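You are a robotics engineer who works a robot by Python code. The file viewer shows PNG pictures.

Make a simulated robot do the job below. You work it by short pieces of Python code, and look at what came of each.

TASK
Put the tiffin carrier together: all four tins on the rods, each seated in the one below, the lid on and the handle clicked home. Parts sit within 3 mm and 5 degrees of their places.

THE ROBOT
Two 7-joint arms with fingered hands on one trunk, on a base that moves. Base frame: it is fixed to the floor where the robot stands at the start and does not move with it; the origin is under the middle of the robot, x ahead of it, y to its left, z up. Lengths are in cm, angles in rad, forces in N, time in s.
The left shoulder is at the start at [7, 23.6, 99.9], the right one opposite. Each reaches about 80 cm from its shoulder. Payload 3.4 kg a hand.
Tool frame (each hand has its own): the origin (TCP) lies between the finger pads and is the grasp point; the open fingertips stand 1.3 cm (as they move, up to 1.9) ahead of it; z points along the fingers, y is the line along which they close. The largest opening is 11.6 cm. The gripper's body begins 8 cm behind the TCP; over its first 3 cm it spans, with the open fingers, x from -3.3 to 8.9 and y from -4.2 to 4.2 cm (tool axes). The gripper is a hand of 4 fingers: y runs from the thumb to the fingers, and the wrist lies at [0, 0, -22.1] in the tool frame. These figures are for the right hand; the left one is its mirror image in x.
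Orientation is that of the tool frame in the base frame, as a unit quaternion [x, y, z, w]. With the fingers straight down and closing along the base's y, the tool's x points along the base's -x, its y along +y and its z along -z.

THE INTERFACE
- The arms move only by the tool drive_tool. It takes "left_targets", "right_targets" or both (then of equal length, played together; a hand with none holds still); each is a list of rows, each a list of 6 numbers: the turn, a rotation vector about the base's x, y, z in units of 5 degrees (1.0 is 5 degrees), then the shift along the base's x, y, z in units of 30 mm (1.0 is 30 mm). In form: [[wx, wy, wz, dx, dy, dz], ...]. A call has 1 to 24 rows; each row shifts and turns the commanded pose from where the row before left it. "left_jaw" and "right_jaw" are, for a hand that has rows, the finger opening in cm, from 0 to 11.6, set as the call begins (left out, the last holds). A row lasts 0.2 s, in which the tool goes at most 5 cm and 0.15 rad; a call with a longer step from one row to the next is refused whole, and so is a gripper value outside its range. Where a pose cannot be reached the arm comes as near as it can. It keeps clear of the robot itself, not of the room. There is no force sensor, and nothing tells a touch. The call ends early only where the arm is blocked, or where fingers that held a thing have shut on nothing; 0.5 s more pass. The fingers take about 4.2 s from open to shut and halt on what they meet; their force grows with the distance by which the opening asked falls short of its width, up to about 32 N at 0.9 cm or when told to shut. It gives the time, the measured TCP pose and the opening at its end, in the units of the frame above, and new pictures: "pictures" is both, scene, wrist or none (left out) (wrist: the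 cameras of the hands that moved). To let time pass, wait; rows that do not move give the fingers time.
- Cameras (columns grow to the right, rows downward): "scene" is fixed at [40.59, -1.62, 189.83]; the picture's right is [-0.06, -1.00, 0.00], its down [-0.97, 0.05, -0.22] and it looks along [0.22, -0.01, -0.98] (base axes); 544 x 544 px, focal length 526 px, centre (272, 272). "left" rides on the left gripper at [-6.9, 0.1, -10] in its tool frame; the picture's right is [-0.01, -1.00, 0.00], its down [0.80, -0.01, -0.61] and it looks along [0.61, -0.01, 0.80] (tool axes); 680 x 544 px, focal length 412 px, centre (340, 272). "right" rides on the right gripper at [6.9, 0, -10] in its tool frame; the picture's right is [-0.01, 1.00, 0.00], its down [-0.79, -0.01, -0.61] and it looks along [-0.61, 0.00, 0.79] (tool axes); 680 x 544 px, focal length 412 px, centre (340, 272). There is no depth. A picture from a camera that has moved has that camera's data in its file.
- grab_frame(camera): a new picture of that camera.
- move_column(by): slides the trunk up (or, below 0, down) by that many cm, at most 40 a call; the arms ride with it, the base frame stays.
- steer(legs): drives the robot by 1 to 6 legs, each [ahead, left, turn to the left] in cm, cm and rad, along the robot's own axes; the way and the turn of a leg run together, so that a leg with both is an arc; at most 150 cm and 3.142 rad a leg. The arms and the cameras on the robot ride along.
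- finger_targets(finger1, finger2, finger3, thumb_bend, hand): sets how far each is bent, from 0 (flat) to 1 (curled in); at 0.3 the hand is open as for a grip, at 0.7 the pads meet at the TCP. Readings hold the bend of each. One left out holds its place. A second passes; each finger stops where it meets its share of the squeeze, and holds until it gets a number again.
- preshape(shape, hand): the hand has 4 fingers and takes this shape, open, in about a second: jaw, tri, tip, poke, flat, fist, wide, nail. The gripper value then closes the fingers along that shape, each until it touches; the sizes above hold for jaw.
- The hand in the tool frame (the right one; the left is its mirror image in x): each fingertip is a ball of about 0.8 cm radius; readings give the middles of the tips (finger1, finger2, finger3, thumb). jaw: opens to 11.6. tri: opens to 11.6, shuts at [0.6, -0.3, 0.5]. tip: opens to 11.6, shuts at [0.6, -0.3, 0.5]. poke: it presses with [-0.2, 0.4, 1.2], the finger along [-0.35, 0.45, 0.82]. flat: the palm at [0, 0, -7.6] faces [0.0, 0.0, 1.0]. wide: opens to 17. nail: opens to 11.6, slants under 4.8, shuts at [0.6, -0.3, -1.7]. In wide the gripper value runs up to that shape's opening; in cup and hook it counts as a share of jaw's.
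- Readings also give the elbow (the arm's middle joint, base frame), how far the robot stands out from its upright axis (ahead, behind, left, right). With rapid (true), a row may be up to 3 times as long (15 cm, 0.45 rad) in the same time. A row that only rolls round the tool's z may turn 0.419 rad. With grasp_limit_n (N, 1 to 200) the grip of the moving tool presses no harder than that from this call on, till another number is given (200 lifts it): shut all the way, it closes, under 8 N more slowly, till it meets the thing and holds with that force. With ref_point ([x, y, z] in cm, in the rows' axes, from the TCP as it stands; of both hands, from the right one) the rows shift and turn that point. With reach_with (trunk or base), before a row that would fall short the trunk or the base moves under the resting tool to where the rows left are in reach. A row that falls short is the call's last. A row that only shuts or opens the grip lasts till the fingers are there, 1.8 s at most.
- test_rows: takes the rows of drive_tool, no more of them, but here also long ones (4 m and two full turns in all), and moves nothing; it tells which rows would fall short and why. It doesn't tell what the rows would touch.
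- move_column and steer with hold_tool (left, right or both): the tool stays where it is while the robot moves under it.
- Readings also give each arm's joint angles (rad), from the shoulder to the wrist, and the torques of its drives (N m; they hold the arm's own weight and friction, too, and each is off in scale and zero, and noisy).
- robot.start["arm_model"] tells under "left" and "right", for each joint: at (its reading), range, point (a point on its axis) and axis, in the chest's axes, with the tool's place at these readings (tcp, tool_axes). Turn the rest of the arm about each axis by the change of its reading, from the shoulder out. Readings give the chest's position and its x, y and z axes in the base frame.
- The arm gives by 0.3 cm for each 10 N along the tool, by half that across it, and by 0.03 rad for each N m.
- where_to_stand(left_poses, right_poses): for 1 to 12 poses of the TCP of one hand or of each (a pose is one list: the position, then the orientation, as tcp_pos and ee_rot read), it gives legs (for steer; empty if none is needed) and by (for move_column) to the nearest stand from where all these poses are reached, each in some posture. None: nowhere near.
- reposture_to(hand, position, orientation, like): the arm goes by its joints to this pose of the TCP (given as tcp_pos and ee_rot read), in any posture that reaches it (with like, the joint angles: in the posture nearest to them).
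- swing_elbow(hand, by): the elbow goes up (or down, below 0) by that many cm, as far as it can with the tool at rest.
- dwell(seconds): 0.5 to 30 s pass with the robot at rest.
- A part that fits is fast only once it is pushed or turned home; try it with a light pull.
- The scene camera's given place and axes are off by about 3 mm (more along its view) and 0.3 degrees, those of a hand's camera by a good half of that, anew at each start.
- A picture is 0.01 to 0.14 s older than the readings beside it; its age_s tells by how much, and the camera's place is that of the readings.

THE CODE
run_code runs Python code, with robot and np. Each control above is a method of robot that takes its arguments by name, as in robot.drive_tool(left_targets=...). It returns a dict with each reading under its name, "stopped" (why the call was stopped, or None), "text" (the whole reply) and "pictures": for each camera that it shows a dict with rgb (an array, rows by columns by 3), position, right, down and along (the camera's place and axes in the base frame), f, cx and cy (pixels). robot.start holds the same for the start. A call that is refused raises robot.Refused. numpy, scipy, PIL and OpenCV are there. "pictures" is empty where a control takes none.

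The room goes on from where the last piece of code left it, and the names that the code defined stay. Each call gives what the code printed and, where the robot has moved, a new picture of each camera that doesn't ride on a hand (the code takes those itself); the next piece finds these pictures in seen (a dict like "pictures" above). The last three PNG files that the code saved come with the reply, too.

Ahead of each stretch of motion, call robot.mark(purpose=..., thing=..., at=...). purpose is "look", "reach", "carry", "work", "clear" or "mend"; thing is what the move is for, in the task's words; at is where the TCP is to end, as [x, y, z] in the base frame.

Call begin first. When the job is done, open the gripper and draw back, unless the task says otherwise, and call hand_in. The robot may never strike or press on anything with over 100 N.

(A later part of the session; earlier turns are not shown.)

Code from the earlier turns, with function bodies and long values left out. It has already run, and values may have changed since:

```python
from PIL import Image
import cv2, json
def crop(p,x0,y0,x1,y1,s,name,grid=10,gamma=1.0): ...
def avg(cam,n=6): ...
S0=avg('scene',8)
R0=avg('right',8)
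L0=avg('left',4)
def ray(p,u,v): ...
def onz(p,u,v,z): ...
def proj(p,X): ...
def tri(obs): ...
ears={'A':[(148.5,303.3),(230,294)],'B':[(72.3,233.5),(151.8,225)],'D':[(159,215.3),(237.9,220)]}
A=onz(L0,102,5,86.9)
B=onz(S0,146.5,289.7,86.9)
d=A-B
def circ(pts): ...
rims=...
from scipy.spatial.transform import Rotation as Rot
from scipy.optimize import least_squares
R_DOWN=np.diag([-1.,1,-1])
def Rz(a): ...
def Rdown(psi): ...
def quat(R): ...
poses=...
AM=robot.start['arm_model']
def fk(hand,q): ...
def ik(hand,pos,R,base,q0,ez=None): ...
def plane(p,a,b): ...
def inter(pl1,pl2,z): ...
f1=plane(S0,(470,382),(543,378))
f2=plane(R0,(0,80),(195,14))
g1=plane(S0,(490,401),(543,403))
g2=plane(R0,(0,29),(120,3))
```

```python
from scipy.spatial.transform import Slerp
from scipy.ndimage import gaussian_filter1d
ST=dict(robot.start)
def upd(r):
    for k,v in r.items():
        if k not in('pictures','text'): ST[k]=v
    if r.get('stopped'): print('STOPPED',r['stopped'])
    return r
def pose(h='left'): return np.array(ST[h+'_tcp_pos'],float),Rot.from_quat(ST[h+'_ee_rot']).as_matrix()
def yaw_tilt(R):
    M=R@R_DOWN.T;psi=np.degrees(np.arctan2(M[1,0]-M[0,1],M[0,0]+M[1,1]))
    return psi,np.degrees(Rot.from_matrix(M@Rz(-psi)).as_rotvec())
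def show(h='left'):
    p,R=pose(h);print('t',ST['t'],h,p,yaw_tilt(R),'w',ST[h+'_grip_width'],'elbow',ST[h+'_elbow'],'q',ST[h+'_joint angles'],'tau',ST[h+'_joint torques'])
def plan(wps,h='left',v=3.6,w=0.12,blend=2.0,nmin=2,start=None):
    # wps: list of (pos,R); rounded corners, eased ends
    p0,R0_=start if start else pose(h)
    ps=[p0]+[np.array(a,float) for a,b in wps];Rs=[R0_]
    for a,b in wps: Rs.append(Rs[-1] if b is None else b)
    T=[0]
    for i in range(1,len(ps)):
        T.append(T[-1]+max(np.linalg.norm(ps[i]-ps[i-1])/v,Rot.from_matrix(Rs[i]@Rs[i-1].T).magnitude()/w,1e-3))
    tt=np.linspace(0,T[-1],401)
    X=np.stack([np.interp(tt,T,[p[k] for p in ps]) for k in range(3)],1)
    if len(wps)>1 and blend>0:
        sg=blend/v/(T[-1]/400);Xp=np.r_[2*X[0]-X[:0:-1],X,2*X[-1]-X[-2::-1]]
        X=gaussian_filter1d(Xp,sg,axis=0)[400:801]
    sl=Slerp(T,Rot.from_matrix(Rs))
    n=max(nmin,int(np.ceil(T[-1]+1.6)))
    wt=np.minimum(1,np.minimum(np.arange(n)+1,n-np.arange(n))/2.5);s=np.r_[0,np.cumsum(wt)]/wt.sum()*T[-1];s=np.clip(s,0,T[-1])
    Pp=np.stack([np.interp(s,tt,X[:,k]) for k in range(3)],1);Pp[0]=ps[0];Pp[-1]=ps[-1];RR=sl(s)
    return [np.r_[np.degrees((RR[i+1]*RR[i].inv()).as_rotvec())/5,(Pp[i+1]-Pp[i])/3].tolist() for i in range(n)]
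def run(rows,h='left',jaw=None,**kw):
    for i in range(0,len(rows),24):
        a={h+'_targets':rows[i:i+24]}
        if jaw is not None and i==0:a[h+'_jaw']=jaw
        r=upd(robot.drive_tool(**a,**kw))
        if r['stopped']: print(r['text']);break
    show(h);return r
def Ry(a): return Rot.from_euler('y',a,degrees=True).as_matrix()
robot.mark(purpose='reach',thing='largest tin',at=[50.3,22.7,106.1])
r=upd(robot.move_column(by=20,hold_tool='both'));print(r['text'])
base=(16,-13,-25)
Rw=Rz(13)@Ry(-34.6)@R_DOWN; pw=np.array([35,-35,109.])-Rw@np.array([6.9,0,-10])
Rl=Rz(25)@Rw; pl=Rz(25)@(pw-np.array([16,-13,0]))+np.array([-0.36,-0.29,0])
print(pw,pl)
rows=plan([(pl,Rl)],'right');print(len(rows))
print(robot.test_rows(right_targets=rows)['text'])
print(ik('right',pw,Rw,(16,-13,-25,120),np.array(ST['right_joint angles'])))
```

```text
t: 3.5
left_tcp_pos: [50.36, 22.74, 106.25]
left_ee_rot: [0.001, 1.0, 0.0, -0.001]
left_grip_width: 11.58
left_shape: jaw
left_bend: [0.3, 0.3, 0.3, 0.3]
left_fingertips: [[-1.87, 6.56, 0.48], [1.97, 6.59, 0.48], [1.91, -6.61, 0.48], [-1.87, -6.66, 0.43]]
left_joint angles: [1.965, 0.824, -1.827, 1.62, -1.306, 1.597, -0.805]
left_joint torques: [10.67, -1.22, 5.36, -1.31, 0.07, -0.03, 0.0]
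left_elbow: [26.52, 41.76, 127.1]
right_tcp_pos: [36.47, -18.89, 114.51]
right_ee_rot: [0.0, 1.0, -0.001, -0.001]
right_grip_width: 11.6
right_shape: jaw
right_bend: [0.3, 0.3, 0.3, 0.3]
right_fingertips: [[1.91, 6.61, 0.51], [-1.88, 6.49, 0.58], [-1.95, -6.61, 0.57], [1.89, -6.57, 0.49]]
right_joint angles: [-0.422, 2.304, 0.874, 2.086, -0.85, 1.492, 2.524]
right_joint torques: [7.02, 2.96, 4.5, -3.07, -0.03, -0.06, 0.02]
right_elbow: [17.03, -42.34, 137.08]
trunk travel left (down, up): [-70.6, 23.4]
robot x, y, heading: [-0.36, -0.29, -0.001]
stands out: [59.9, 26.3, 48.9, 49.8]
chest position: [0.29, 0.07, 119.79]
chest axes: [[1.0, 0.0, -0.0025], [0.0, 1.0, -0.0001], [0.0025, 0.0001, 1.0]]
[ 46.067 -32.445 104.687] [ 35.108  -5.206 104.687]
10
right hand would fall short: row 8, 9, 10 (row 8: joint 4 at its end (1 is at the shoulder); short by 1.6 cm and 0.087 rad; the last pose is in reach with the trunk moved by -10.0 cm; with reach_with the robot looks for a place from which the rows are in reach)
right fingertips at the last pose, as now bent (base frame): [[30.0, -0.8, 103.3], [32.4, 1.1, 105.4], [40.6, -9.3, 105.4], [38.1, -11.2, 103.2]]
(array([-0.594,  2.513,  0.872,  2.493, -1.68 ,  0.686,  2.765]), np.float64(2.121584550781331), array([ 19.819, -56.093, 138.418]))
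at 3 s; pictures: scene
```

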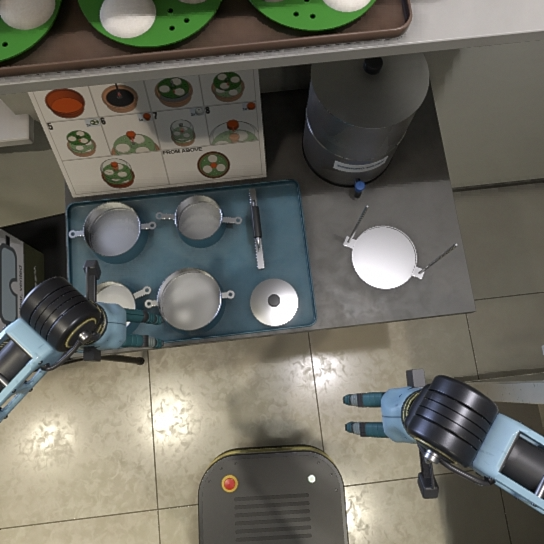

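```python
Rw=Rz(5)@Ry(-34.6)@R_DOWN; pw=np.array([35.5,-30,109.])-Rw@np.array([6.9,0,-10])
Rl=Rz(25)@Rw; pl=Rz(25)@(pw-np.array([15,-13,0]))+np.array([-0.36,-0.29,0])
print(pw,pl)
rows=plan([(pl,Rl)],'right');print(len(rows))
t=robot.test_rows(right_targets=rows)['text'];print(t)
print(ik('right',pw,Rw,(15,-13,-25,120),np.array(ST['right_joint angles'])))
if 'fall short' not in t:
    robot.mark(purpose='clear',thing='right hand tucked in clear of the door, facing the rods',at=pl.tolist())
    r=run(rows,'right',pictures='wrist');print(ST['stands out'])
    R1=avg('right',4);crop(R1,0,0,680,544,2,'a.png',grid=20)
```

```text
[ 46.815 -29.01  104.687] [ 35.24   -1.355 104.687]
9
right hand would fall short: row 9 (row 9: joint 1, 4, 7 at its end (1 is at the shoulder); short by 1.1 cm and 0.035 rad; another posture of the arm reaches the last pose; with reach_with the robot looks for a place from which the rows are in reach)
right fingertips at the last pose, as now bent (base frame): [[30.7, 3.7, 103.3], [33.4, 5.3, 105.4], [40.0, -6.1, 105.4], [37.3, -7.7, 103.3]]
(array([-1.132,  2.49 ,  1.366,  2.485, -1.897,  1.187,  2.982]), np.float64(0.91433053368568), array([ 25.024, -59.026, 129.507]))
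at 3 s; pictures: scene
```

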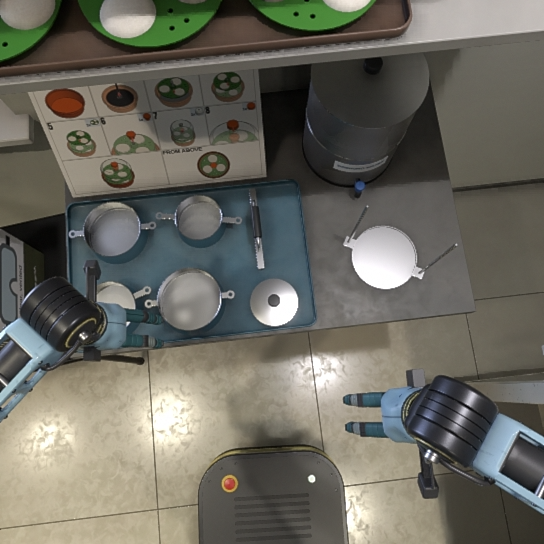

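```python
base=(13,-10.5,-35,120)
posesL=[[58.9,13.7,100,-56.6],[58.9,13.7,86,-56.6],[66.3,-26.6,112,-87.6],[66.3,-26.6,86,-87.6],[66.3,-26.6,108,-87.6],[74.2,29.1,86,-56.8],[58,29.6,86,-37.4],[58,29.6,100,-37.4],[75.7,11.5,86,-66.8],[58,-3,85,-70],[73.6,-0.2,89,3.1],[66.3,-26.6,114,62.4]]
q=np.array(ST['left_joint angles'])
for p in posesL:
    q,e,el=ik('left',p[:3],Rdown(p[3]),base,q);print(p,q,round(e,2),el)
Rw=Rz(5)@Ry(-34.6)@R_DOWN; pw=np.array([35,-30,109.])-Rw@np.array([6.9,0,-10])
Rl=Rz(35)@Rw; pl=Rz(35)@(pw-np.array([13,-10.5,0]))+np.array([-0.36,-0.29,0])
print(pw,pl)
rows=plan([(pl,Rl)],'right');print(len(rows))
t=robot.test_rows(right_targets=rows)['text'];print(t)
print(ik('right',pw,Rw,base,np.array(ST['right_joint angles'])))
rowsL=plan([([58,13.7,98],Rdown(-56.6))]);print(len(rowsL))
print(robot.test_rows(left_targets=rowsL)['text'])
```

```text
[58.9, 13.7, 100, -56.6] [ 1.825  2.194 -1.654  2.348 -1.589  1.765 -1.79 ] 0.0 [ 35.504  32.355 116.346]
[58.9, 13.7, 86, -56.6] [ 1.724  2.148 -2.103  2.253 -1.898  1.319 -1.778] 0.0 [ 36.279  32.294 116.604]
[66.3, -26.6, 112, -87.6] [ 1.938  0.576 -1.678  1.36  -1.287  1.729 -1.699] 0.0 [ 58.54    2.35  128.586]
[66.3, -26.6, 86, -87.6] [ 1.521  0.571 -1.876  1.398 -1.553  1.238 -1.659] 0.0 [ 59.731   1.48  118.011]
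[66.3, -26.6, 108, -87.6] [ 1.874  0.605 -1.699  1.423 -1.33   1.654 -1.678] 0.0 [ 59.076   2.838 126.934]
[74.2, 29.1, 86, -56.8] [ 1.62   1.785 -1.996  1.301 -1.477  1.208 -2.45 ] 0.0 [ 45.602  29.438 118.684]
[58, 29.6, 86, -37.4] [ 1.466  2.356 -1.925  1.952 -1.666  1.149 -2.009] 0.0 [ 30.455  32.67  120.825]
[58, 29.6, 100, -37.4] [ 1.414  2.474 -1.47   2.036 -1.46   1.521 -2.047] 0.0 [ 27.647  32.115 123.35 ]
[75.7, 11.5, 86, -66.8] [ 1.257  1.546 -1.618  1.556 -1.573  1.212 -2.116] 0.0 [ 50.93   25.696 118.819]
[58, -3, 85, -70] [ 1.198  1.493 -1.669  2.27  -1.907  1.238 -1.346] 0.0 [ 51.798  24.81  117.966]
[73.6, -0.2, 89, 3.1] [ 1.307  1.373 -1.543  1.705 -1.654  1.351 -0.565] 0.0 [ 54.119  22.221 117.992]
[66.3, -26.6, 114, 62.4] [ 1.837  0.557 -1.464  1.321 -1.404  1.865  0.93 ] 0.0 [ 58.931   1.498 126.887]
[ 46.315 -29.01  104.687] [ 37.547   3.656 104.687]
10
right hand would fall short: row 9, 10 (row 9: joint 1, 2 at its end (1 is at the shoulder); short by 1.9 cm and 0.07 rad; another posture of the arm reaches the last pose; with reach_with the robot looks for a place from which the rows are in reach)
right fingertips at the last pose, as now bent (base frame): [[32.2, 7.9, 103.3], [34.6, 9.9, 105.4], [43.1, -0.2, 105.4], [40.7, -2.2, 103.2]]
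(array([-1.132,  2.546,  1.323,  2.36 , -1.888,  1.01 ,  2.787]), np.float64(1.9018896033353312), array([ 16.173, -56.827, 129.716]))
10
every row is in reach
left fingertips at the last pose, as now bent (base frame): [[64.5, 15.8, 97.6], [62.4, 18.9, 97.6], [51.4, 11.6, 97.6], [53.5, 8.5, 97.6]]
at 3 s; pictures: scene
```

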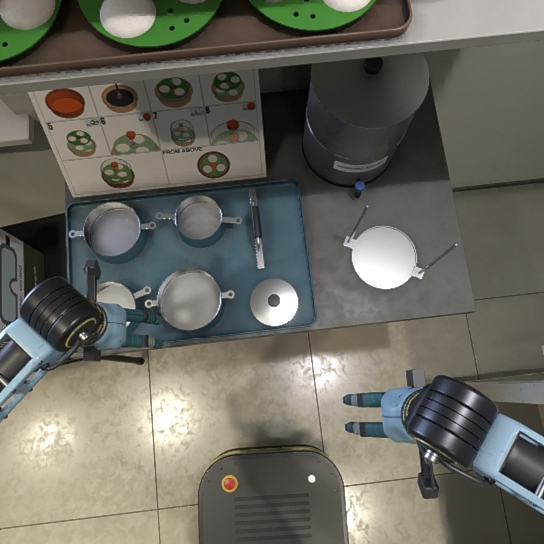

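```python
for cam,hd in [((35,-33,109),10),((35,-34,109),12),((35,-35,110),13)]:
    Rw=Rz(hd)@Ry(-34.6)@R_DOWN; pw=np.array(cam)-Rw@np.array([6.9,0,-10])
    Rl=Rz(35)@Rw; pl=Rz(35)@(pw-np.array([13,-10.5,0]))+np.array([-0.36,-0.29,0])
    rows=plan([(pl,Rl)],'right')
    print(cam,pw,pl,robot.test_rows(right_targets=rows)['text'])
    print(ik('right',pw,Rw,base,np.array(ST['right_joint angles'])))
```

```text
(35, -33, 109) [ 46.186 -31.028 104.687] [ 38.598   1.929 104.687] every row is in reach
right fingertips at the last pose, as now bent (base frame): [[32.9, 5.7, 103.3], [35.1, 7.9, 105.4], [44.5, -1.4, 105.4], [42.2, -3.6, 103.2]]
(array([-1.089,  2.546,  1.264,  2.319, -1.837,  0.936,  2.658]), np.float64(0.0017884389983008784), array([ 15.839, -56.64 , 130.495]))
(35, -34, 109) [ 46.11  -31.639 104.687] [ 38.887   1.385 104.687] every row is in reach
right fingertips at the last pose, as now bent (base frame): [[33.1, 5.0, 103.2], [35.2, 7.3, 105.4], [44.9, -1.7, 105.4], [42.8, -4.0, 103.2]]
(array([-0.977,  2.546,  1.157,  2.318, -1.782,  0.822,  2.607]), np.float64(0.0011834942891681337), array([ 14.806, -56.027, 132.596]))
(35, -35, 110) [ 46.067 -32.445 105.687] [ 39.314   0.7   105.687] every row is in reach
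right fingertips at the last pose, as now bent (base frame): [[33.4, 4.1, 104.3], [35.5, 6.4, 106.4], [45.3, -2.4, 106.4], [43.3, -4.7, 104.2]]
(array([-0.857,  2.546,  1.072,  2.311, -1.68 ,  0.734,  2.533]), np.float64(0.0009811491400822285), array([ 13.473, -55.202, 134.781]))
at 3 s; pictures: scene
```

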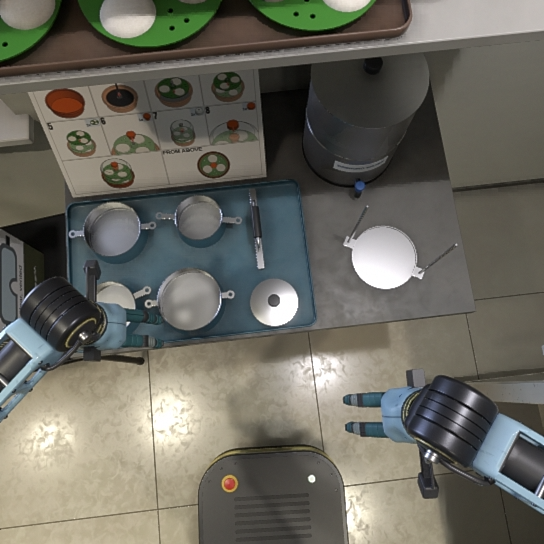

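```python
cam,hd=(35,-34,109),12
Rw=Rz(hd)@Ry(-34.6)@R_DOWN; pw=np.array(cam)-Rw@np.array([6.9,0,-10])
Rl=Rz(35)@Rw; pl=Rz(35)@(pw-np.array([13,-10.5,0]))+np.array([-0.36,-0.29,0])
rowsR=plan([(pl,Rl)],'right',nmin=10);rowsL=plan([([58.5,13.7,98],Rdown(-56.6))],nmin=10)
print(len(rowsR),len(rowsL))
t=robot.test_rows(left_targets=rowsL,right_targets=rowsR)['text'];print(t)
if 'fall short' not in t:
    robot.mark(purpose='reach',thing='largest tin',at=[58.5,13.7,98])
    r=upd(robot.drive_tool(left_targets=rowsL,right_targets=rowsR));show();show('right');print(ST['stands out'],ST['chest position'])
    L1=avg('left',4);R1=avg('right',4);S1=avg('scene',6)
    crop(L1,0,0,680,544,2,'a.png',grid=20);crop(R1,0,0,680,544,2,'b.png',grid=20)
```

```text
11 10
Traceback (most recent call last):
  File "code11", line 6, in <module>
    t=robot.test_rows(left_targets=rowsL,right_targets=rowsR)['text'];print(t)
      ~~~~~~~~~~~~~~~^^^^^^^^^^^^^^^^^^^^^^^^^^^^^^^^^^^^^^^^
Refused: give rows for one hand, or as many for the one as for the other
at 3 s; pictures: none, as the robot has not moved
```

```python
rowsR=plan([(pl,Rl)],'right',nmin=11);rowsL=plan([([58.5,13.7,98],Rdown(-56.6))],nmin=11)
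t=robot.test_rows(left_targets=rowsL,right_targets=rowsR)['text'];print(t)
if 'fall short' not in t:
    robot.mark(purpose='reach',thing='largest tin',at=[58.5,13.7,98])
    r=upd(robot.drive_tool(left_targets=rowsL,right_targets=rowsR));show();show('right');print(ST['stands out'],ST['chest position'])
    L1=avg('left',4);R1=avg('right',4);S1=avg('scene',6)
    crop(L1,0,0,680,544,2,'a.png',grid=20);crop(R1,0,0,680,544,2,'b.png',grid=20)
```

```text
every row is in reach
left fingertips at the last pose, as now bent (base frame): [[65.0, 15.8, 97.6], [62.9, 19.0, 97.6], [51.9, 11.7, 97.6], [54.0, 8.5, 97.6]]
right fingertips at the last pose, as now bent (base frame): [[33.1, 5.0, 103.2], [35.2, 7.3, 105.4], [44.9, -1.7, 105.4], [42.8, -4.0, 103.2]]
t 6.9 left [58.44 13.7  98.18] (np.float64(-56.205647123550875), array([ 0.054,  0.101, -0.   ])) w 11.58 elbow [33.16, 31.32, 122.71] q [1.709, 0.384, -1.794, 1.115, -1.379, 1.475, -1.845] tau [13.98, 0.43, 5.06, -0.77, 0.1, 0.1, 0.12]
t 6.9 right [ 38.87   1.5  104.63] (np.float64(47.05937033752586), array([ 25.551, -23.404,   0.   ])) w 11.6 elbow [27.42, -36.39, 133.14] q [-0.951, 2.562, 1.154, 2.334, -1.778, 0.815, 2.641] tau [9.0, -0.35, 5.4, -2.25, -0.3, -0.23, -0.01]
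[66.2, 26.3, 38.5, 43.3] [0.35, -0.02, 119.98]
at 7 s; pictures: scene, a.png, b.png
```

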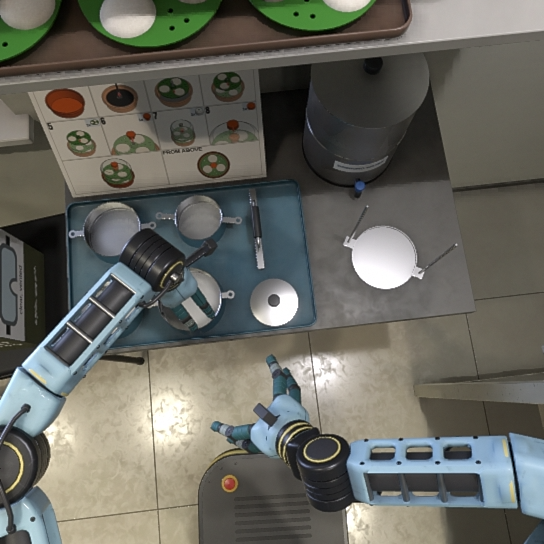

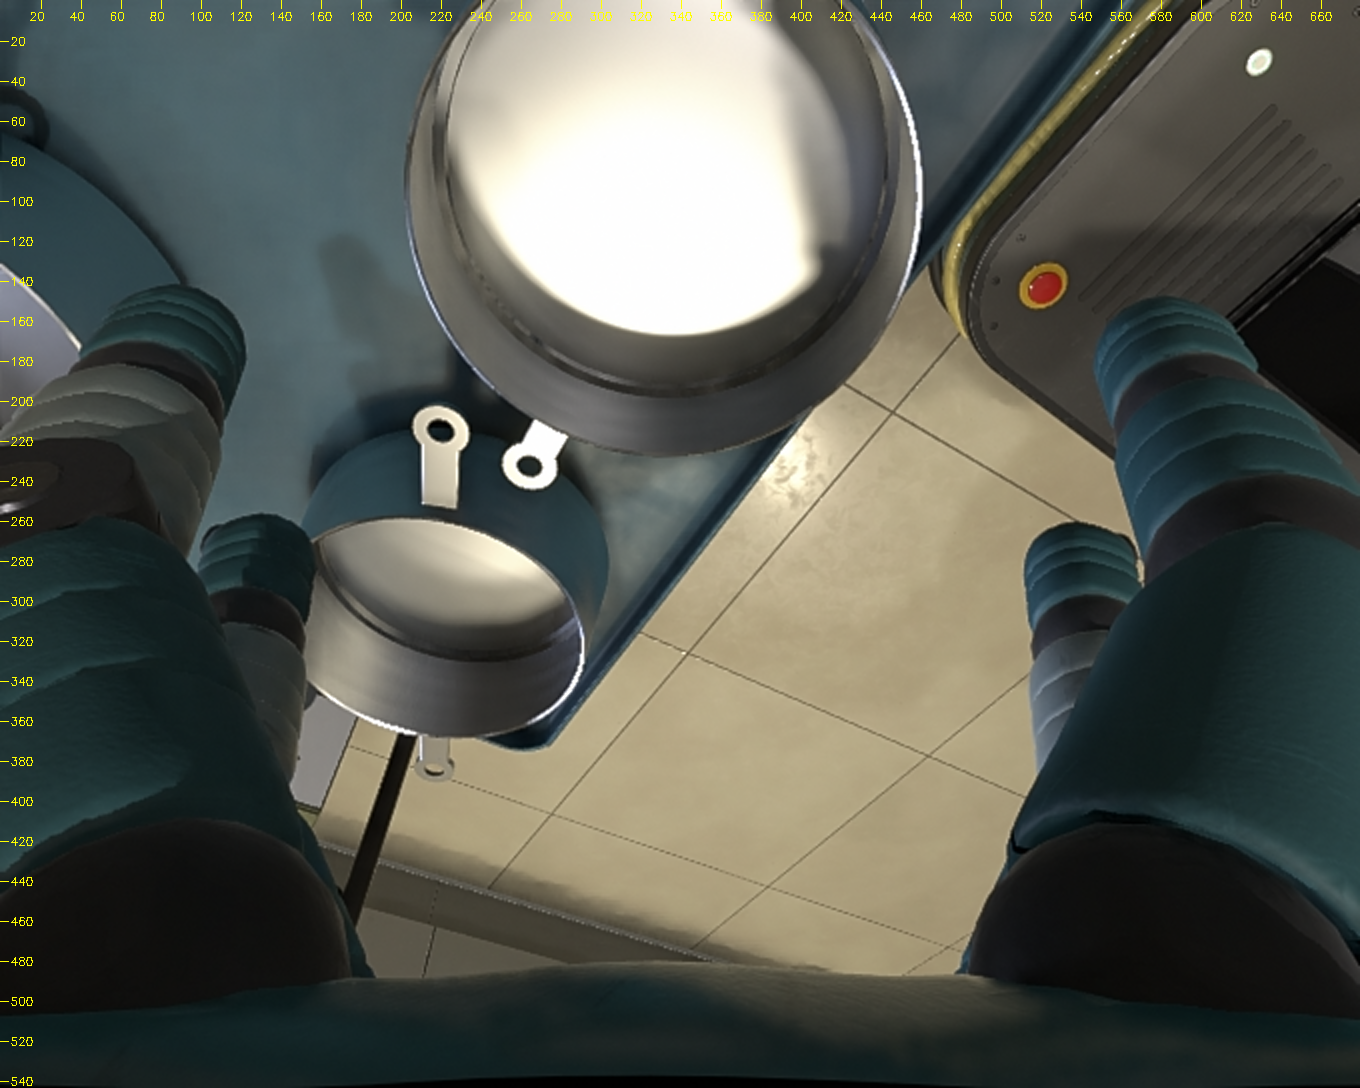

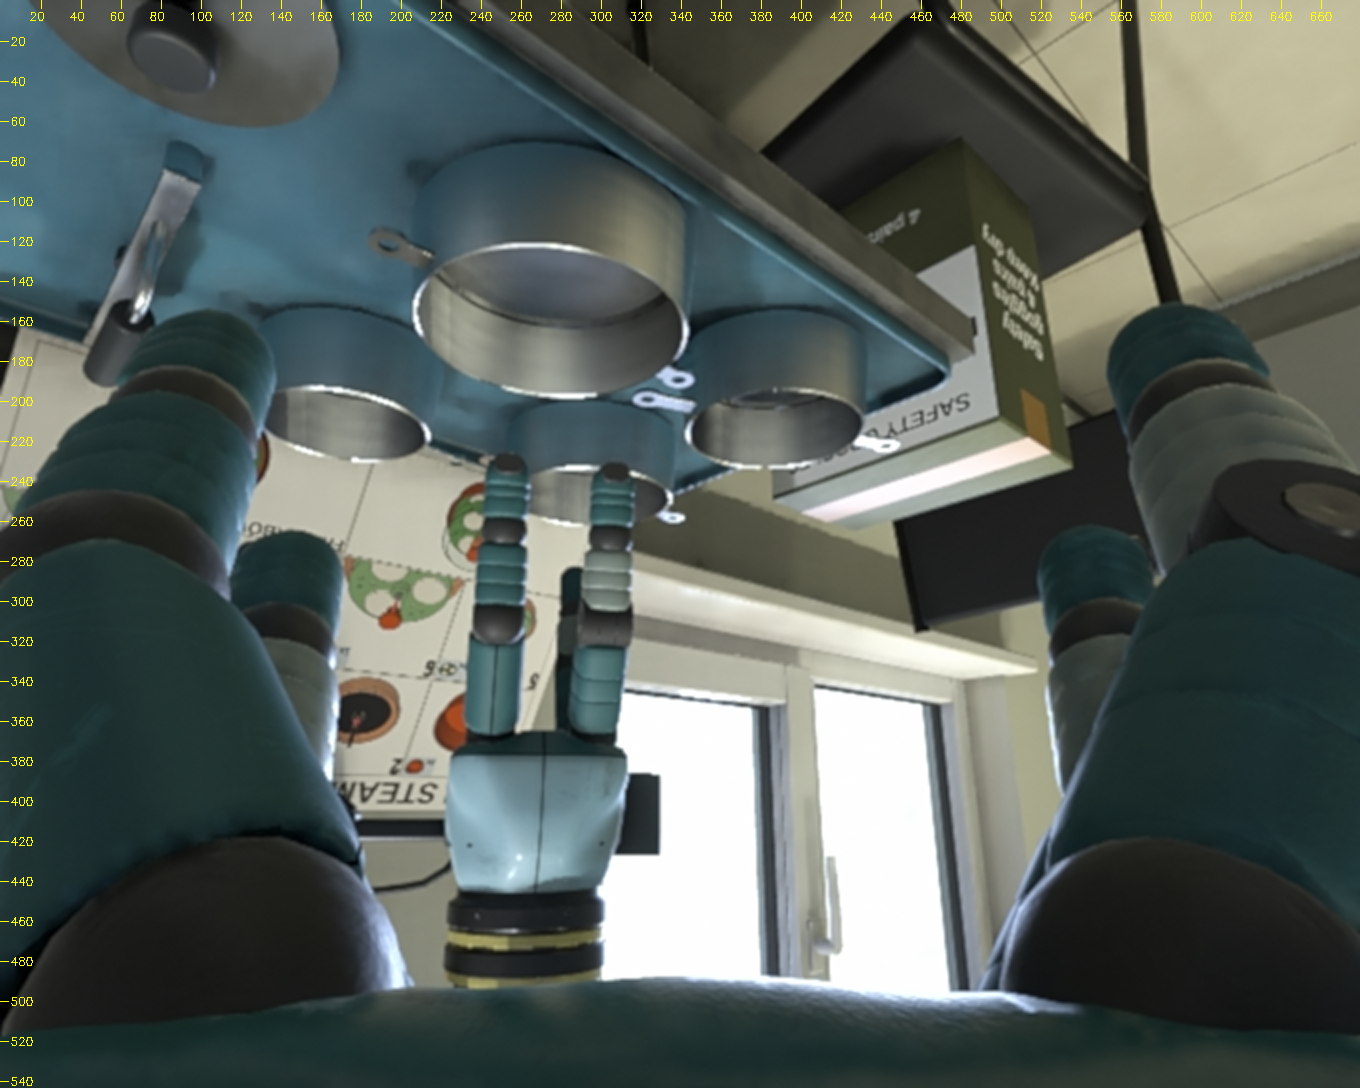

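```python
robot.mark(purpose='reach',thing='largest tin',at=[58.5,13.7,98])
r=upd(robot.steer(legs=[[4,0,-0.35],[12.8,-4.1,-0.261]],hold_tool='left'));print(r['text'])
show();show('right')
L2=avg('left',4);R2=avg('right',6);S2=avg('scene',6)
crop(L2,0,0,680,544,2,'a.png',grid=20);crop(R2,0,0,680,544,2,'b.png',grid=20)
```

```text
t: 13.4
left_tcp_pos: [58.44, 13.65, 98.2]
left_ee_rot: [0.475, 0.88, -0.002, 0.001]
left_grip_width: 11.58
left_shape: jaw
left_bend: [0.3, 0.3, 0.3, 0.3]
left_fingertips: [[-1.87, 6.56, 0.48], [1.97, 6.59, 0.48], [1.91, -6.61, 0.48], [-1.87, -6.66, 0.43]]
left_joint angles: [1.892, 2.246, -1.742, 2.375, -1.648, 1.766, -1.808]
left_joint torques: [-1.51, -3.34, 4.26, -0.12, 0.06, 0.06, 0.1]
left_elbow: [34.36, 31.85, 114.8]
right_tcp_pos: [45.79, -31.25, 104.67]
right_ee_rot: [-0.097, 0.95, 0.032, 0.295]
right_grip_width: 11.6
right_shape: jaw
right_bend: [0.3, 0.3, 0.3, 0.3]
right_fingertips: [[1.91, 6.61, 0.51], [-1.88, 6.49, 0.58], [-1.95, -6.61, 0.57], [1.89, -6.57, 0.49]]
right_joint angles: [-0.951, 2.56, 1.152, 2.33, -1.775, 0.812, 2.632]
right_joint torques: [8.44, 0.13, 5.02, -2.02, -0.28, -0.28, -0.02]
right_elbow: [14.39, -55.6, 133.1]
trunk travel left (down, up): [-70.5, 23.5]
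robot x, y, heading: [13.37, -9.75, -0.618]
stands out: [46.2, 26.3, 53.5, 43.2]
chest position: [13.45, -10.03, 119.88]
chest axes: [[0.8162, -0.5778, -0.0008], [0.5778, 0.8162, -0.0014], [0.0014, 0.0007, 1.0]]
t 13.4 left [58.44 13.65 98.2 ] (np.float64(-56.71792689226006), array([-0.256,  0.008,  0.   ])) w 11.58 elbow [34.36, 31.85, 114.8] q [1.892, 2.246, -1.742, 2.375, -1.648, 1.766, -1.808] tau [-1.51, -3.34, 4.26, -0.12, 0.06, 0.06, 0.1]
t 13.4 right [ 45.79 -31.25 104.67] (np.float64(11.659992971126268), array([  7.19 , -33.766,  -0.   ])) w 11.6 elbow [14.39, -55.6, 133.1] q [-0.951, 2.56, 1.152, 2.33, -1.775, 0.812, 2.632] tau [8.44, 0.13, 5.02, -2.02, -0.28, -0.28, -0.02]
at 13 s; pictures: scene, a.png, b.png
```

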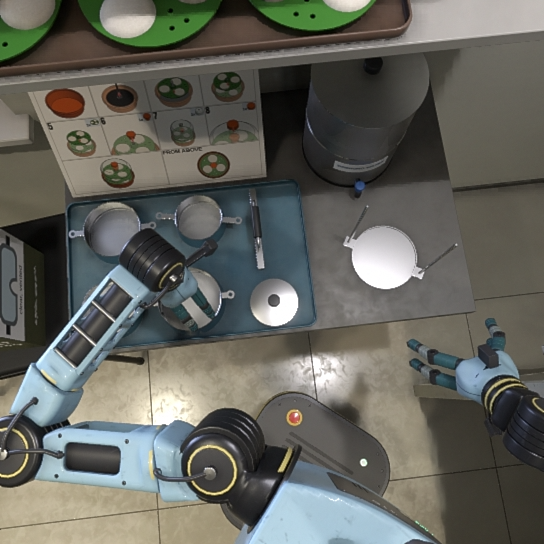

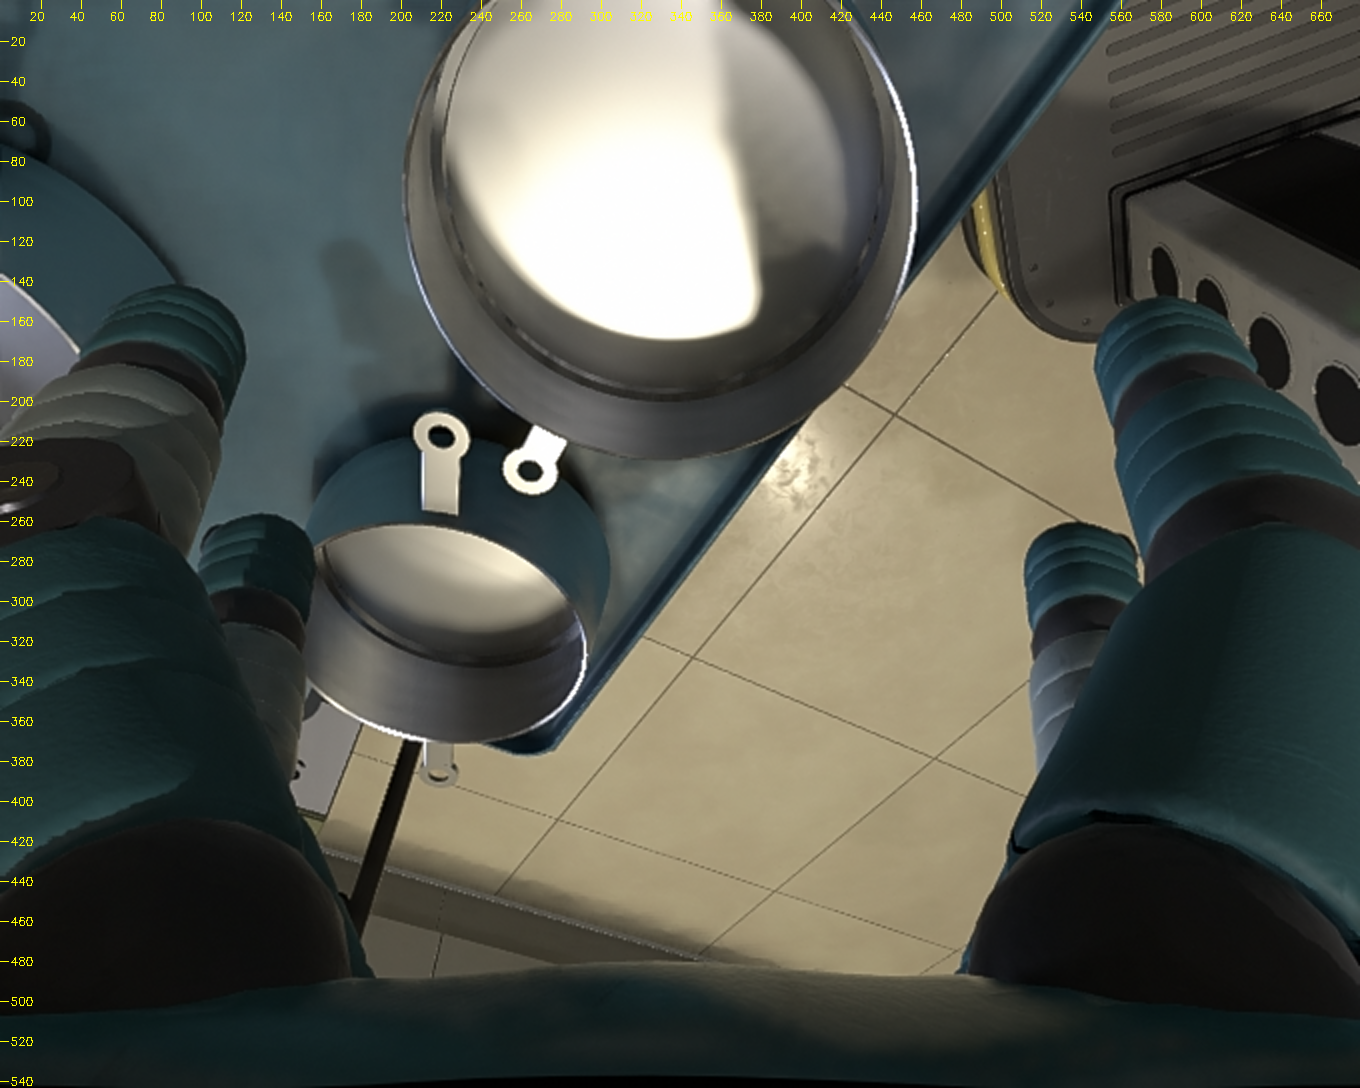

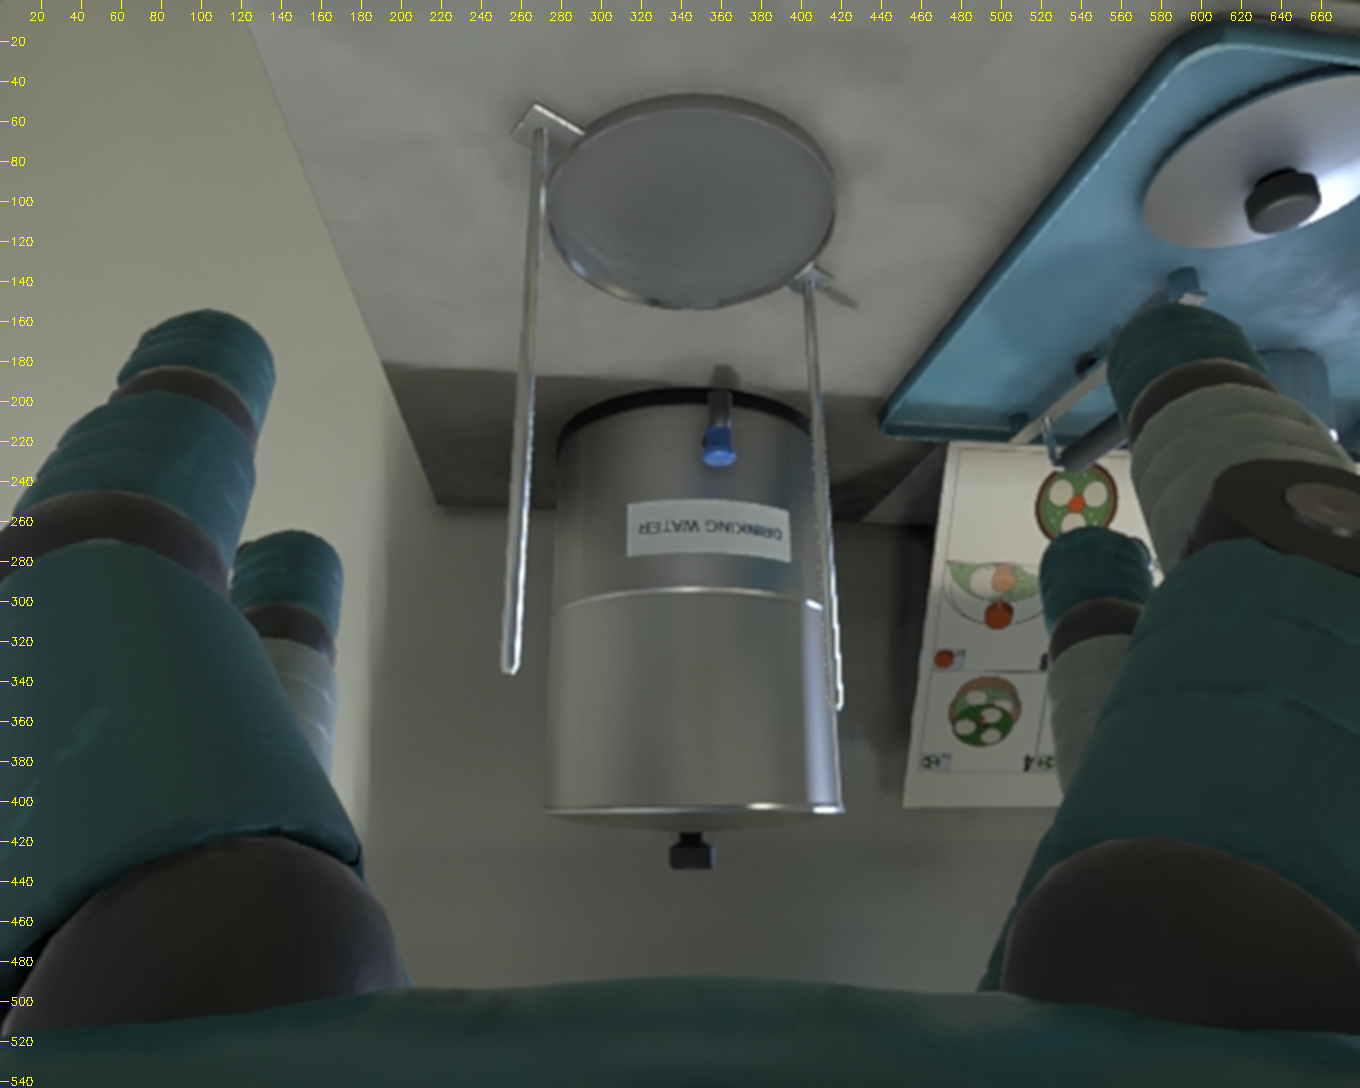

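```python
def tiles(items,name,r=14,s=10,cols=5,gamma=1):
    out=[]
    for p,u,v in items:
        im=p['rgb'].astype(np.float32);n=2*r*s
        M=np.array([[1/s,0,u-(n/2-0.5)/s],[0,1/s,v-(n/2-0.5)/s]])
        a=np.clip(cv2.warpAffine(im,M,(n,n),flags=cv2.INTER_CUBIC|cv2.WARP_INVERSE_MAP),0,255)
        a=np.ascontiguousarray((255*(a/255)**gamma).astype(np.uint8));c=n//2
        for d in[(1,0),(-1,0),(0,1),(0,-1)]:
            cv2.line(a,(c+d[0]*3,c+d[1]*3),(c+d[0]*10,c+d[1]*10),(255,0,0),1)
        cv2.putText(a,'%.1f,%.1f'%(u,v),(3,14),0,0.45,(255,255,0),1);a[-1]=0;a[:,-1]=0;out.append(a)
    while len(out)%cols: out.append(out[0]*0)
    Image.fromarray(np.vstack([np.hstack(out[i:i+cols]) for i in range(0,len(out),cols)])).save(name)
V={'S0':S0,'R0':R0,'R1':R1,'R2':R2,'L0':L0,'L1':L1,'L2':L2}
OBS={'farTop':[('S0',367,205.8),('R0',338,475),('R2',418,351.5)],
'nearTop':[('S0',455.9,244.2),('R2',254.5,332.5)],
'farFoot':[('S0',347.6,241.5),('R0',338.3,317.5),('R2',404.3,140)],
'nearFoot':[('S0',418.6,272.4),('R0',226.7,276.5),('R2',269.5,65)],
'AearL':[('S0',148.5,303.3),('L1',264.2,232),('L2',264.7,234.6),('R1',338.7,189.3)],
'AearR':[('S0',230,294),('R1',193,120)],
'CearR':[('S0',146.5,289.7),('L1',219.7,214.3),('L2',220,217.4),('R1',322.7,199)],
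'CearL':[('L0',102,5),('L1',216.6,383),('L2',218.6,385.8),('R1',441.7,222)],
'BearL':[('S0',72.3,233.5),('R1',336,258)],
'DearR':[('S0',237.9,220),('R0',503.5,363.3)],
'knob':[('S0',273.5,300),('R0',477.8,259),('R1',85.5,28),('R2',641,104.5)],
'tap':[('S0',359.7,185.5),('R0',321.5,397),('R2',359,227.7)]}
its=[(V[c],u,v) for k in OBS for c,u,v in OBS[k]]
tiles(its[:17],'a.png',cols=6);tiles(its[17:],'b.png',cols=6)
```

```text
at 13 s; pictures: a.png, b.png
```

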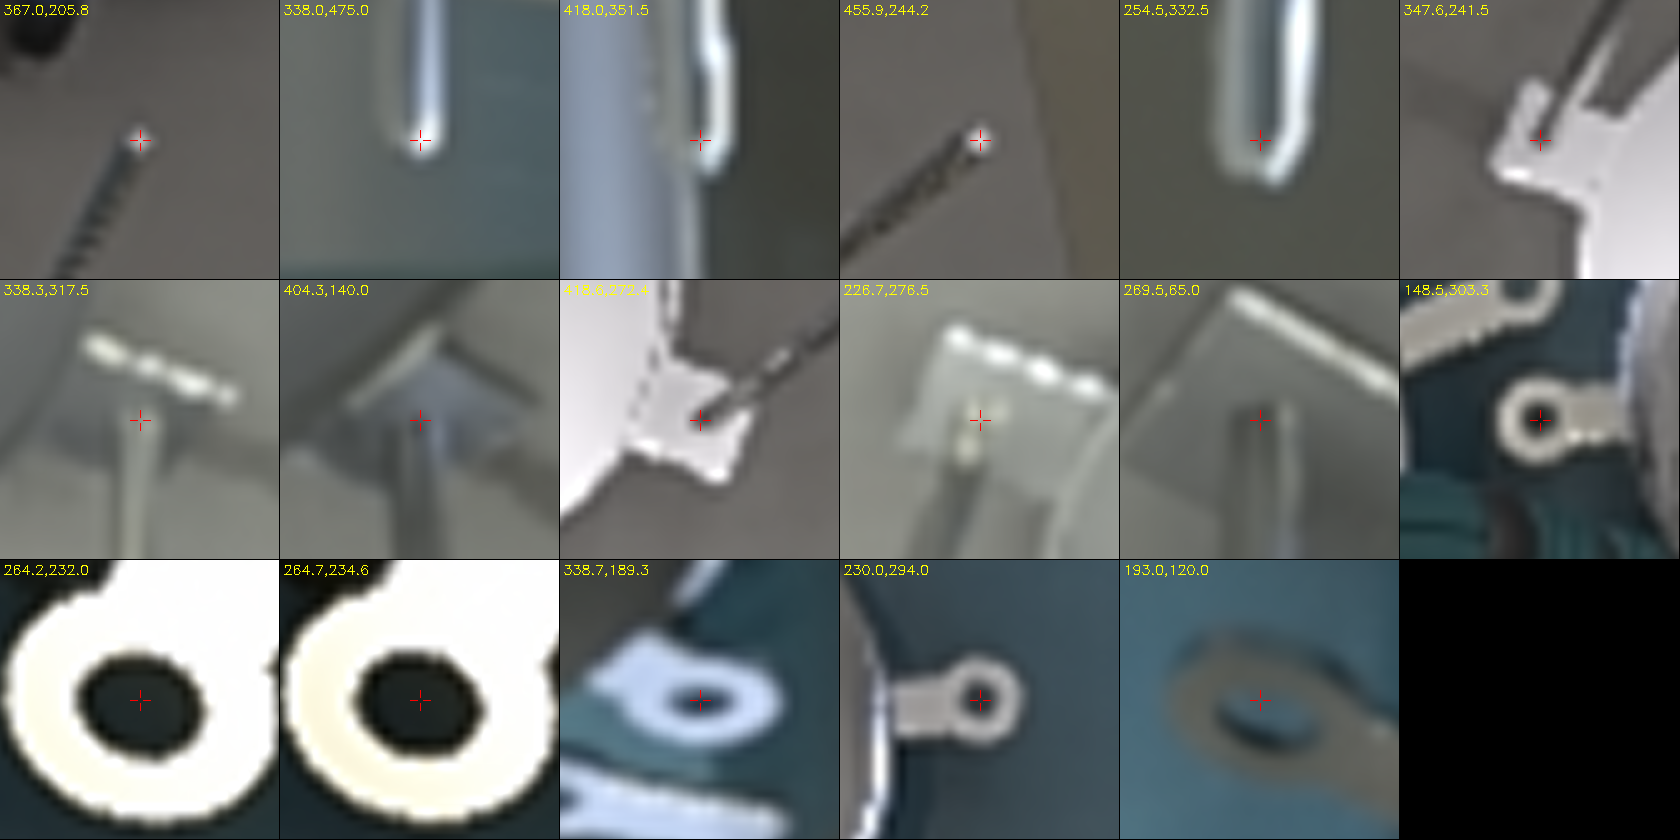

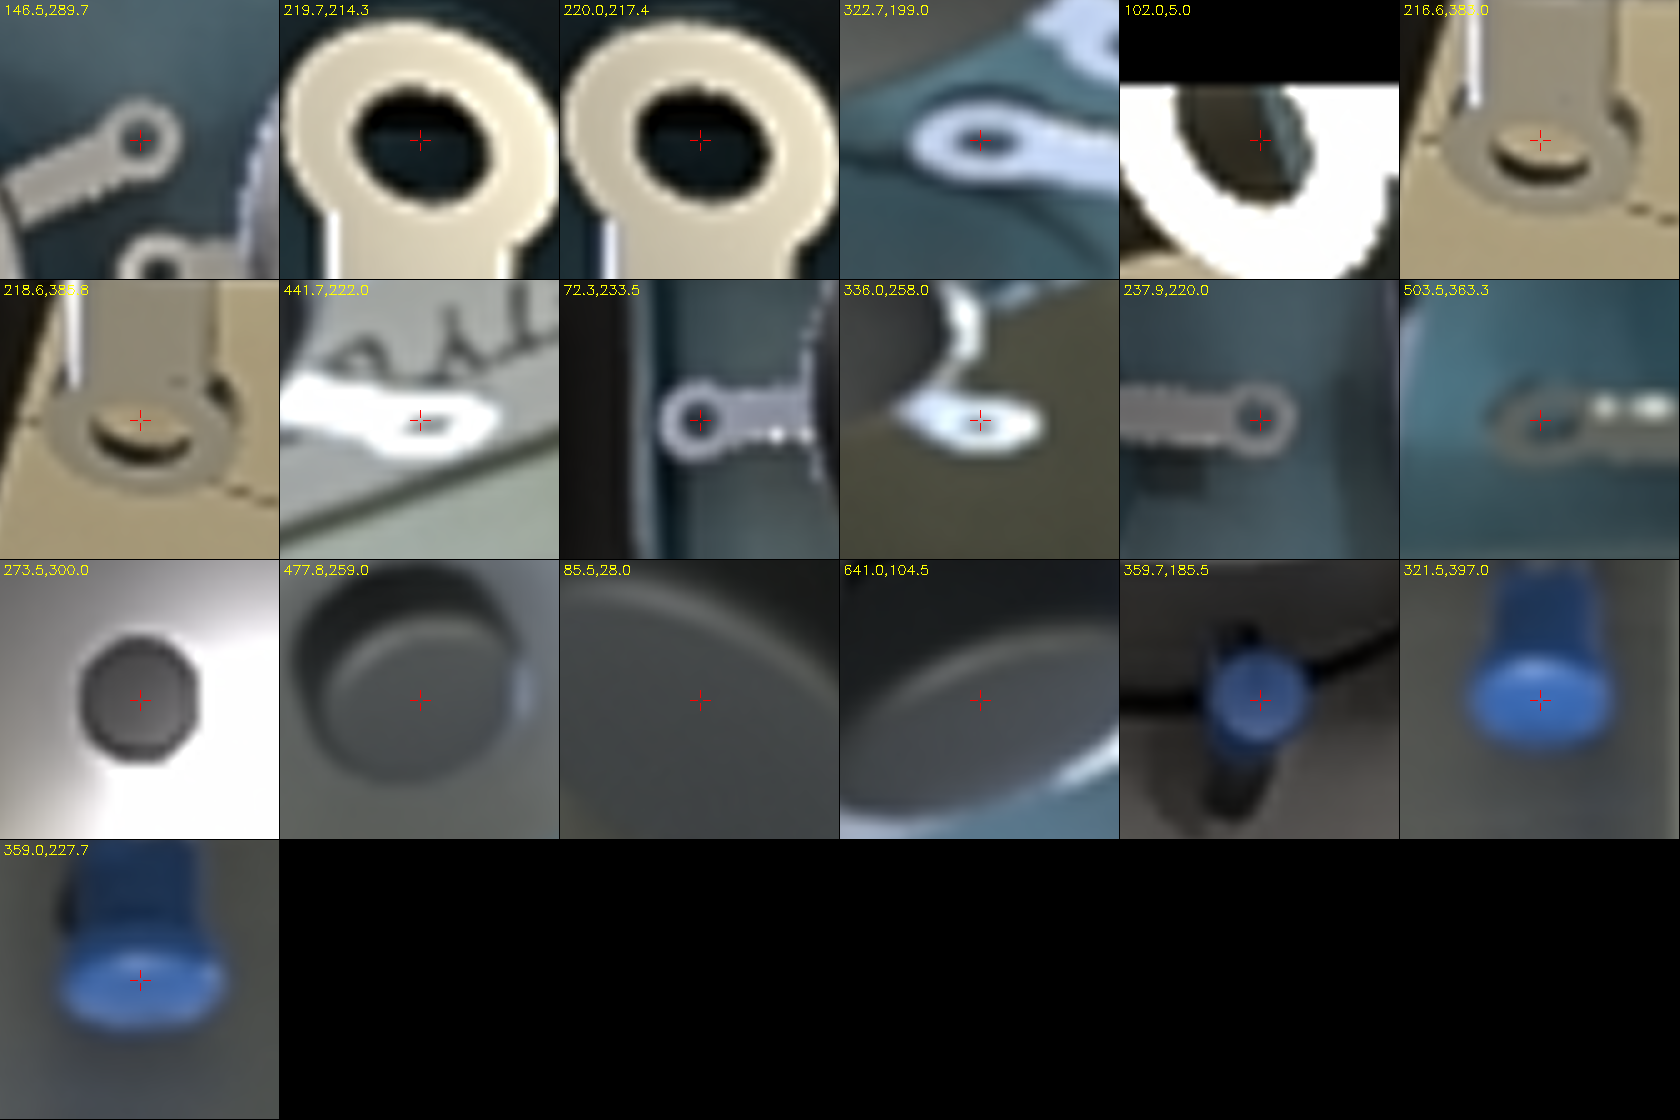

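```python
OBS={'farTop':[('S0',366.9,205.8),('R0',337.0,475.6),('R2',418.1,354.6)],
'nearTop':[('S0',455.9,244.2),('R2',254.4,336.0)],
'farFoot':[('S0',348.3,241.3),('R0',338.3,317.7),('R2',404.1,141)],
'nearFoot':[('S0',419.0,272.0),('R0',226.9,276.0),('R2',269.9,65.8)],
'AearL':[('S0',148.3,303.3),('L1',264.3,232.5),('L2',264.6,235.0),('R1',338.7,189.5)],
'AearR':[('S0',229.9,294),('R1',193.7,121.4)],
'CearR':[('S0',146.4,289.7),('L1',219.9,214.9),('L2',220.3,218.0),('R1',323.1,199.2)],
'CearL':[('L0',100.3,3.0),('L1',216.7,383.4),('L2',218.7,386.2),('R1',442.3,222.3)],
'BearL':[('S0',72.2,233.6),('R1',336.3,258.4)],
'DearR':[('S0',237.7,220),('R0',504.2,363.4)],
'knob':[('S0',273.4,299.8),('R0',477.9,259),('R2',641.4,106.8)],
'tap':[('S0',359.6,185.1),('R0',321.5,397.2),('R2',359.1,229.0)]}
def adj(p,d):
    # d: shift (cm) and turn (deg) in the camera's own axes
    M=np.stack([p['right'],p['down'],p['along']],1);U,_,Vt=np.linalg.svd(M);M=U@Vt
    q=dict(p);q['position']=np.array(p['position'])+M@d[:3];M2=M@Rot.from_rotvec(np.radians(d[3:6])).as_matrix()
    q['right'],q['down'],q['along']=M2.T;return q
def bundle():
    keys=list(OBS);vs=[v for v in V if v[0]!='S']
    X0=np.array([tri([(V[c],u,v) for c,u,v in OBS[k]])[0] for k in keys])
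    def unpack(x):
        D={'S':x[:6],'L':x[6:12],'R':x[12:18]};E={v:x[18+6*i:24+6*i] for i,v in enumerate(vs)}
        W={v:adj(V[v],D[v[0]]+E.get(v,0)) for v in V};return D,E,W,dict(zip(keys,x[18+6*len(vs):].reshape(-1,3)))
    def f(x):
        D,E,W,X=unpack(x);r=[]
        for k in keys:
            for c,u,v in OBS[k]: r+=list((proj(W[c],X[k])-[u,v])/(0.25 if c[0]=='S' else 0.45))
        r+=list(D['S']/[.25,.25,.4,.25,.25,.25])+list(D['L']/.15)+list(D['R']/.15)
        for v in vs:r+=list(E[v]/[.04,.04,.04,.1,.1,.1])
        r+=list((X['farTop']-X['farFoot'])[:2]/.04)+list((X['nearTop']-X['nearFoot'])[:2]/.04)
        for a,b in[('farTop','nearTop'),('farFoot','nearFoot'),('AearL','AearR'),('CearL','CearR')]: r.append((X[a][2]-X[b][2])/.02)
        L=np.linalg.norm(X['farTop']-X['nearTop'])
        for a,b in[('AearL','AearR'),('CearL','CearR')]: r.append((np.linalg.norm(X[a]-X[b])-L)/.03)
        return np.array(r)
    s=least_squares(f,np.r_[np.zeros(18+6*len(vs)),X0.ravel()]);print('cost',2*s.cost,len(s.fun)-len(s.x))
    return unpack(s.x)
D,E,W,X=bundle()
print(D);print(E)
for k in X: print(k,X[k],[(c,np.round(proj(W[c],X[k])-[u,v],1).tolist()) for c,u,v in OBS[k]])
d=X['farTop']-X['nearTop'];print(np.linalg.norm(d),np.degrees(np.arctan2(d[1],d[0])),(X['farTop']+X['nearTop'])/2)
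crop(R1,170,60,460,270,5,'a.png');crop(R1,20,0,180,200,6,'b.png');crop(R2,480,20,680,250,5,'c.png')
```

```text
cost 34.18909004302504 44
{'S': array([-0.176, -0.092,  0.287, -0.102,  0.048,  0.045]), 'L': array([-0.   ,  0.111,  0.156, -0.122,  0.013, -0.014]), 'R': array([-0.127,  0.094,  0.218,  0.057, -0.063, -0.081])}
{'R0': array([ 0.018, -0.002, -0.008,  0.027,  0.059, -0.003]), 'R1': array([ 0.005,  0.01 ,  0.021, -0.033, -0.028, -0.012]), 'R2': array([-0.032, -0.001,  0.002,  0.031, -0.06 , -0.022]), 'L0': array([ 0.002,  0.021,  0.015, -0.084,  0.028, -0.03 ]), 'L1': array([-0.017,  0.03 ,  0.009, -0.052, -0.035, -0.019]), 'L2': array([ 0.015, -0.043, -0.013,  0.081,  0.013,  0.043])}
farTop [ 70.015 -19.439 104.503] [('S0', [-0.2, 0.1]), ('R0', [0.3, 0.4]), ('R2', [-0.3, -0.5])]
nearTop [ 62.437 -33.73  104.497] [('S0', [-0.0, -0.1]), ('R2', [-0.2, 0.1])]
farFoot [ 70.014 -19.437  82.229] [('S0', [-0.3, 0.1]), ('R0', [-0.3, -0.2]), ('R2', [-0.3, 0.2])]
nearFoot [ 62.472 -33.725  82.227] [('S0', [0.3, 0.3]), ('R0', [0.3, -0.3]), ('R2', [0.1, 0.3])]
AearL [58.373 21.831 86.849] [('S0', [0.1, -0.1]), ('L1', [-0.1, 0.1]), ('L2', [0.2, -0.2]), ('R1', [-0.0, -0.3])]
AearR [59.29   5.664 86.842] [('S0', [0.1, 0.0]), ('R1', [0.3, 0.4])]
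CearR [61.123 22.209 86.866] [('S0', [-0.0, -0.1]), ('L1', [-0.0, 0.3]), ('L2', [0.1, -0.3]), ('R1', [0.1, -0.1])]
CearL [54.735 37.072 86.864] [('L0', [0.0, 0.2]), ('L1', [0.0, -0.2]), ('L2', [-0.2, 0.3]), ('R1', [-0.2, 0.1])]
BearL [73.544 37.191 86.913] [('S0', [-0.1, 0.1]), ('R1', [-0.3, -0.0])]
DearR [74.569  3.484 86.792] [('S0', [-0.0, 0.0]), ('R0', [-0.1, 0.1])]
knob [57.98  -2.919 85.135] [('S0', [0.2, -0.3]), ('R0', [0.0, -0.1]), ('R2', [0.3, -0.1])]
tap [ 80.235 -21.905  88.053] [('S0', [0.0, -0.0]), ('R0', [-0.0, 0.0]), ('R2', [0.1, -0.0])]
16.175861307933097 62.06759123032089 [ 66.226 -26.585 104.5  ]
at 13 s; pictures: a.png, b.png, c.png
```

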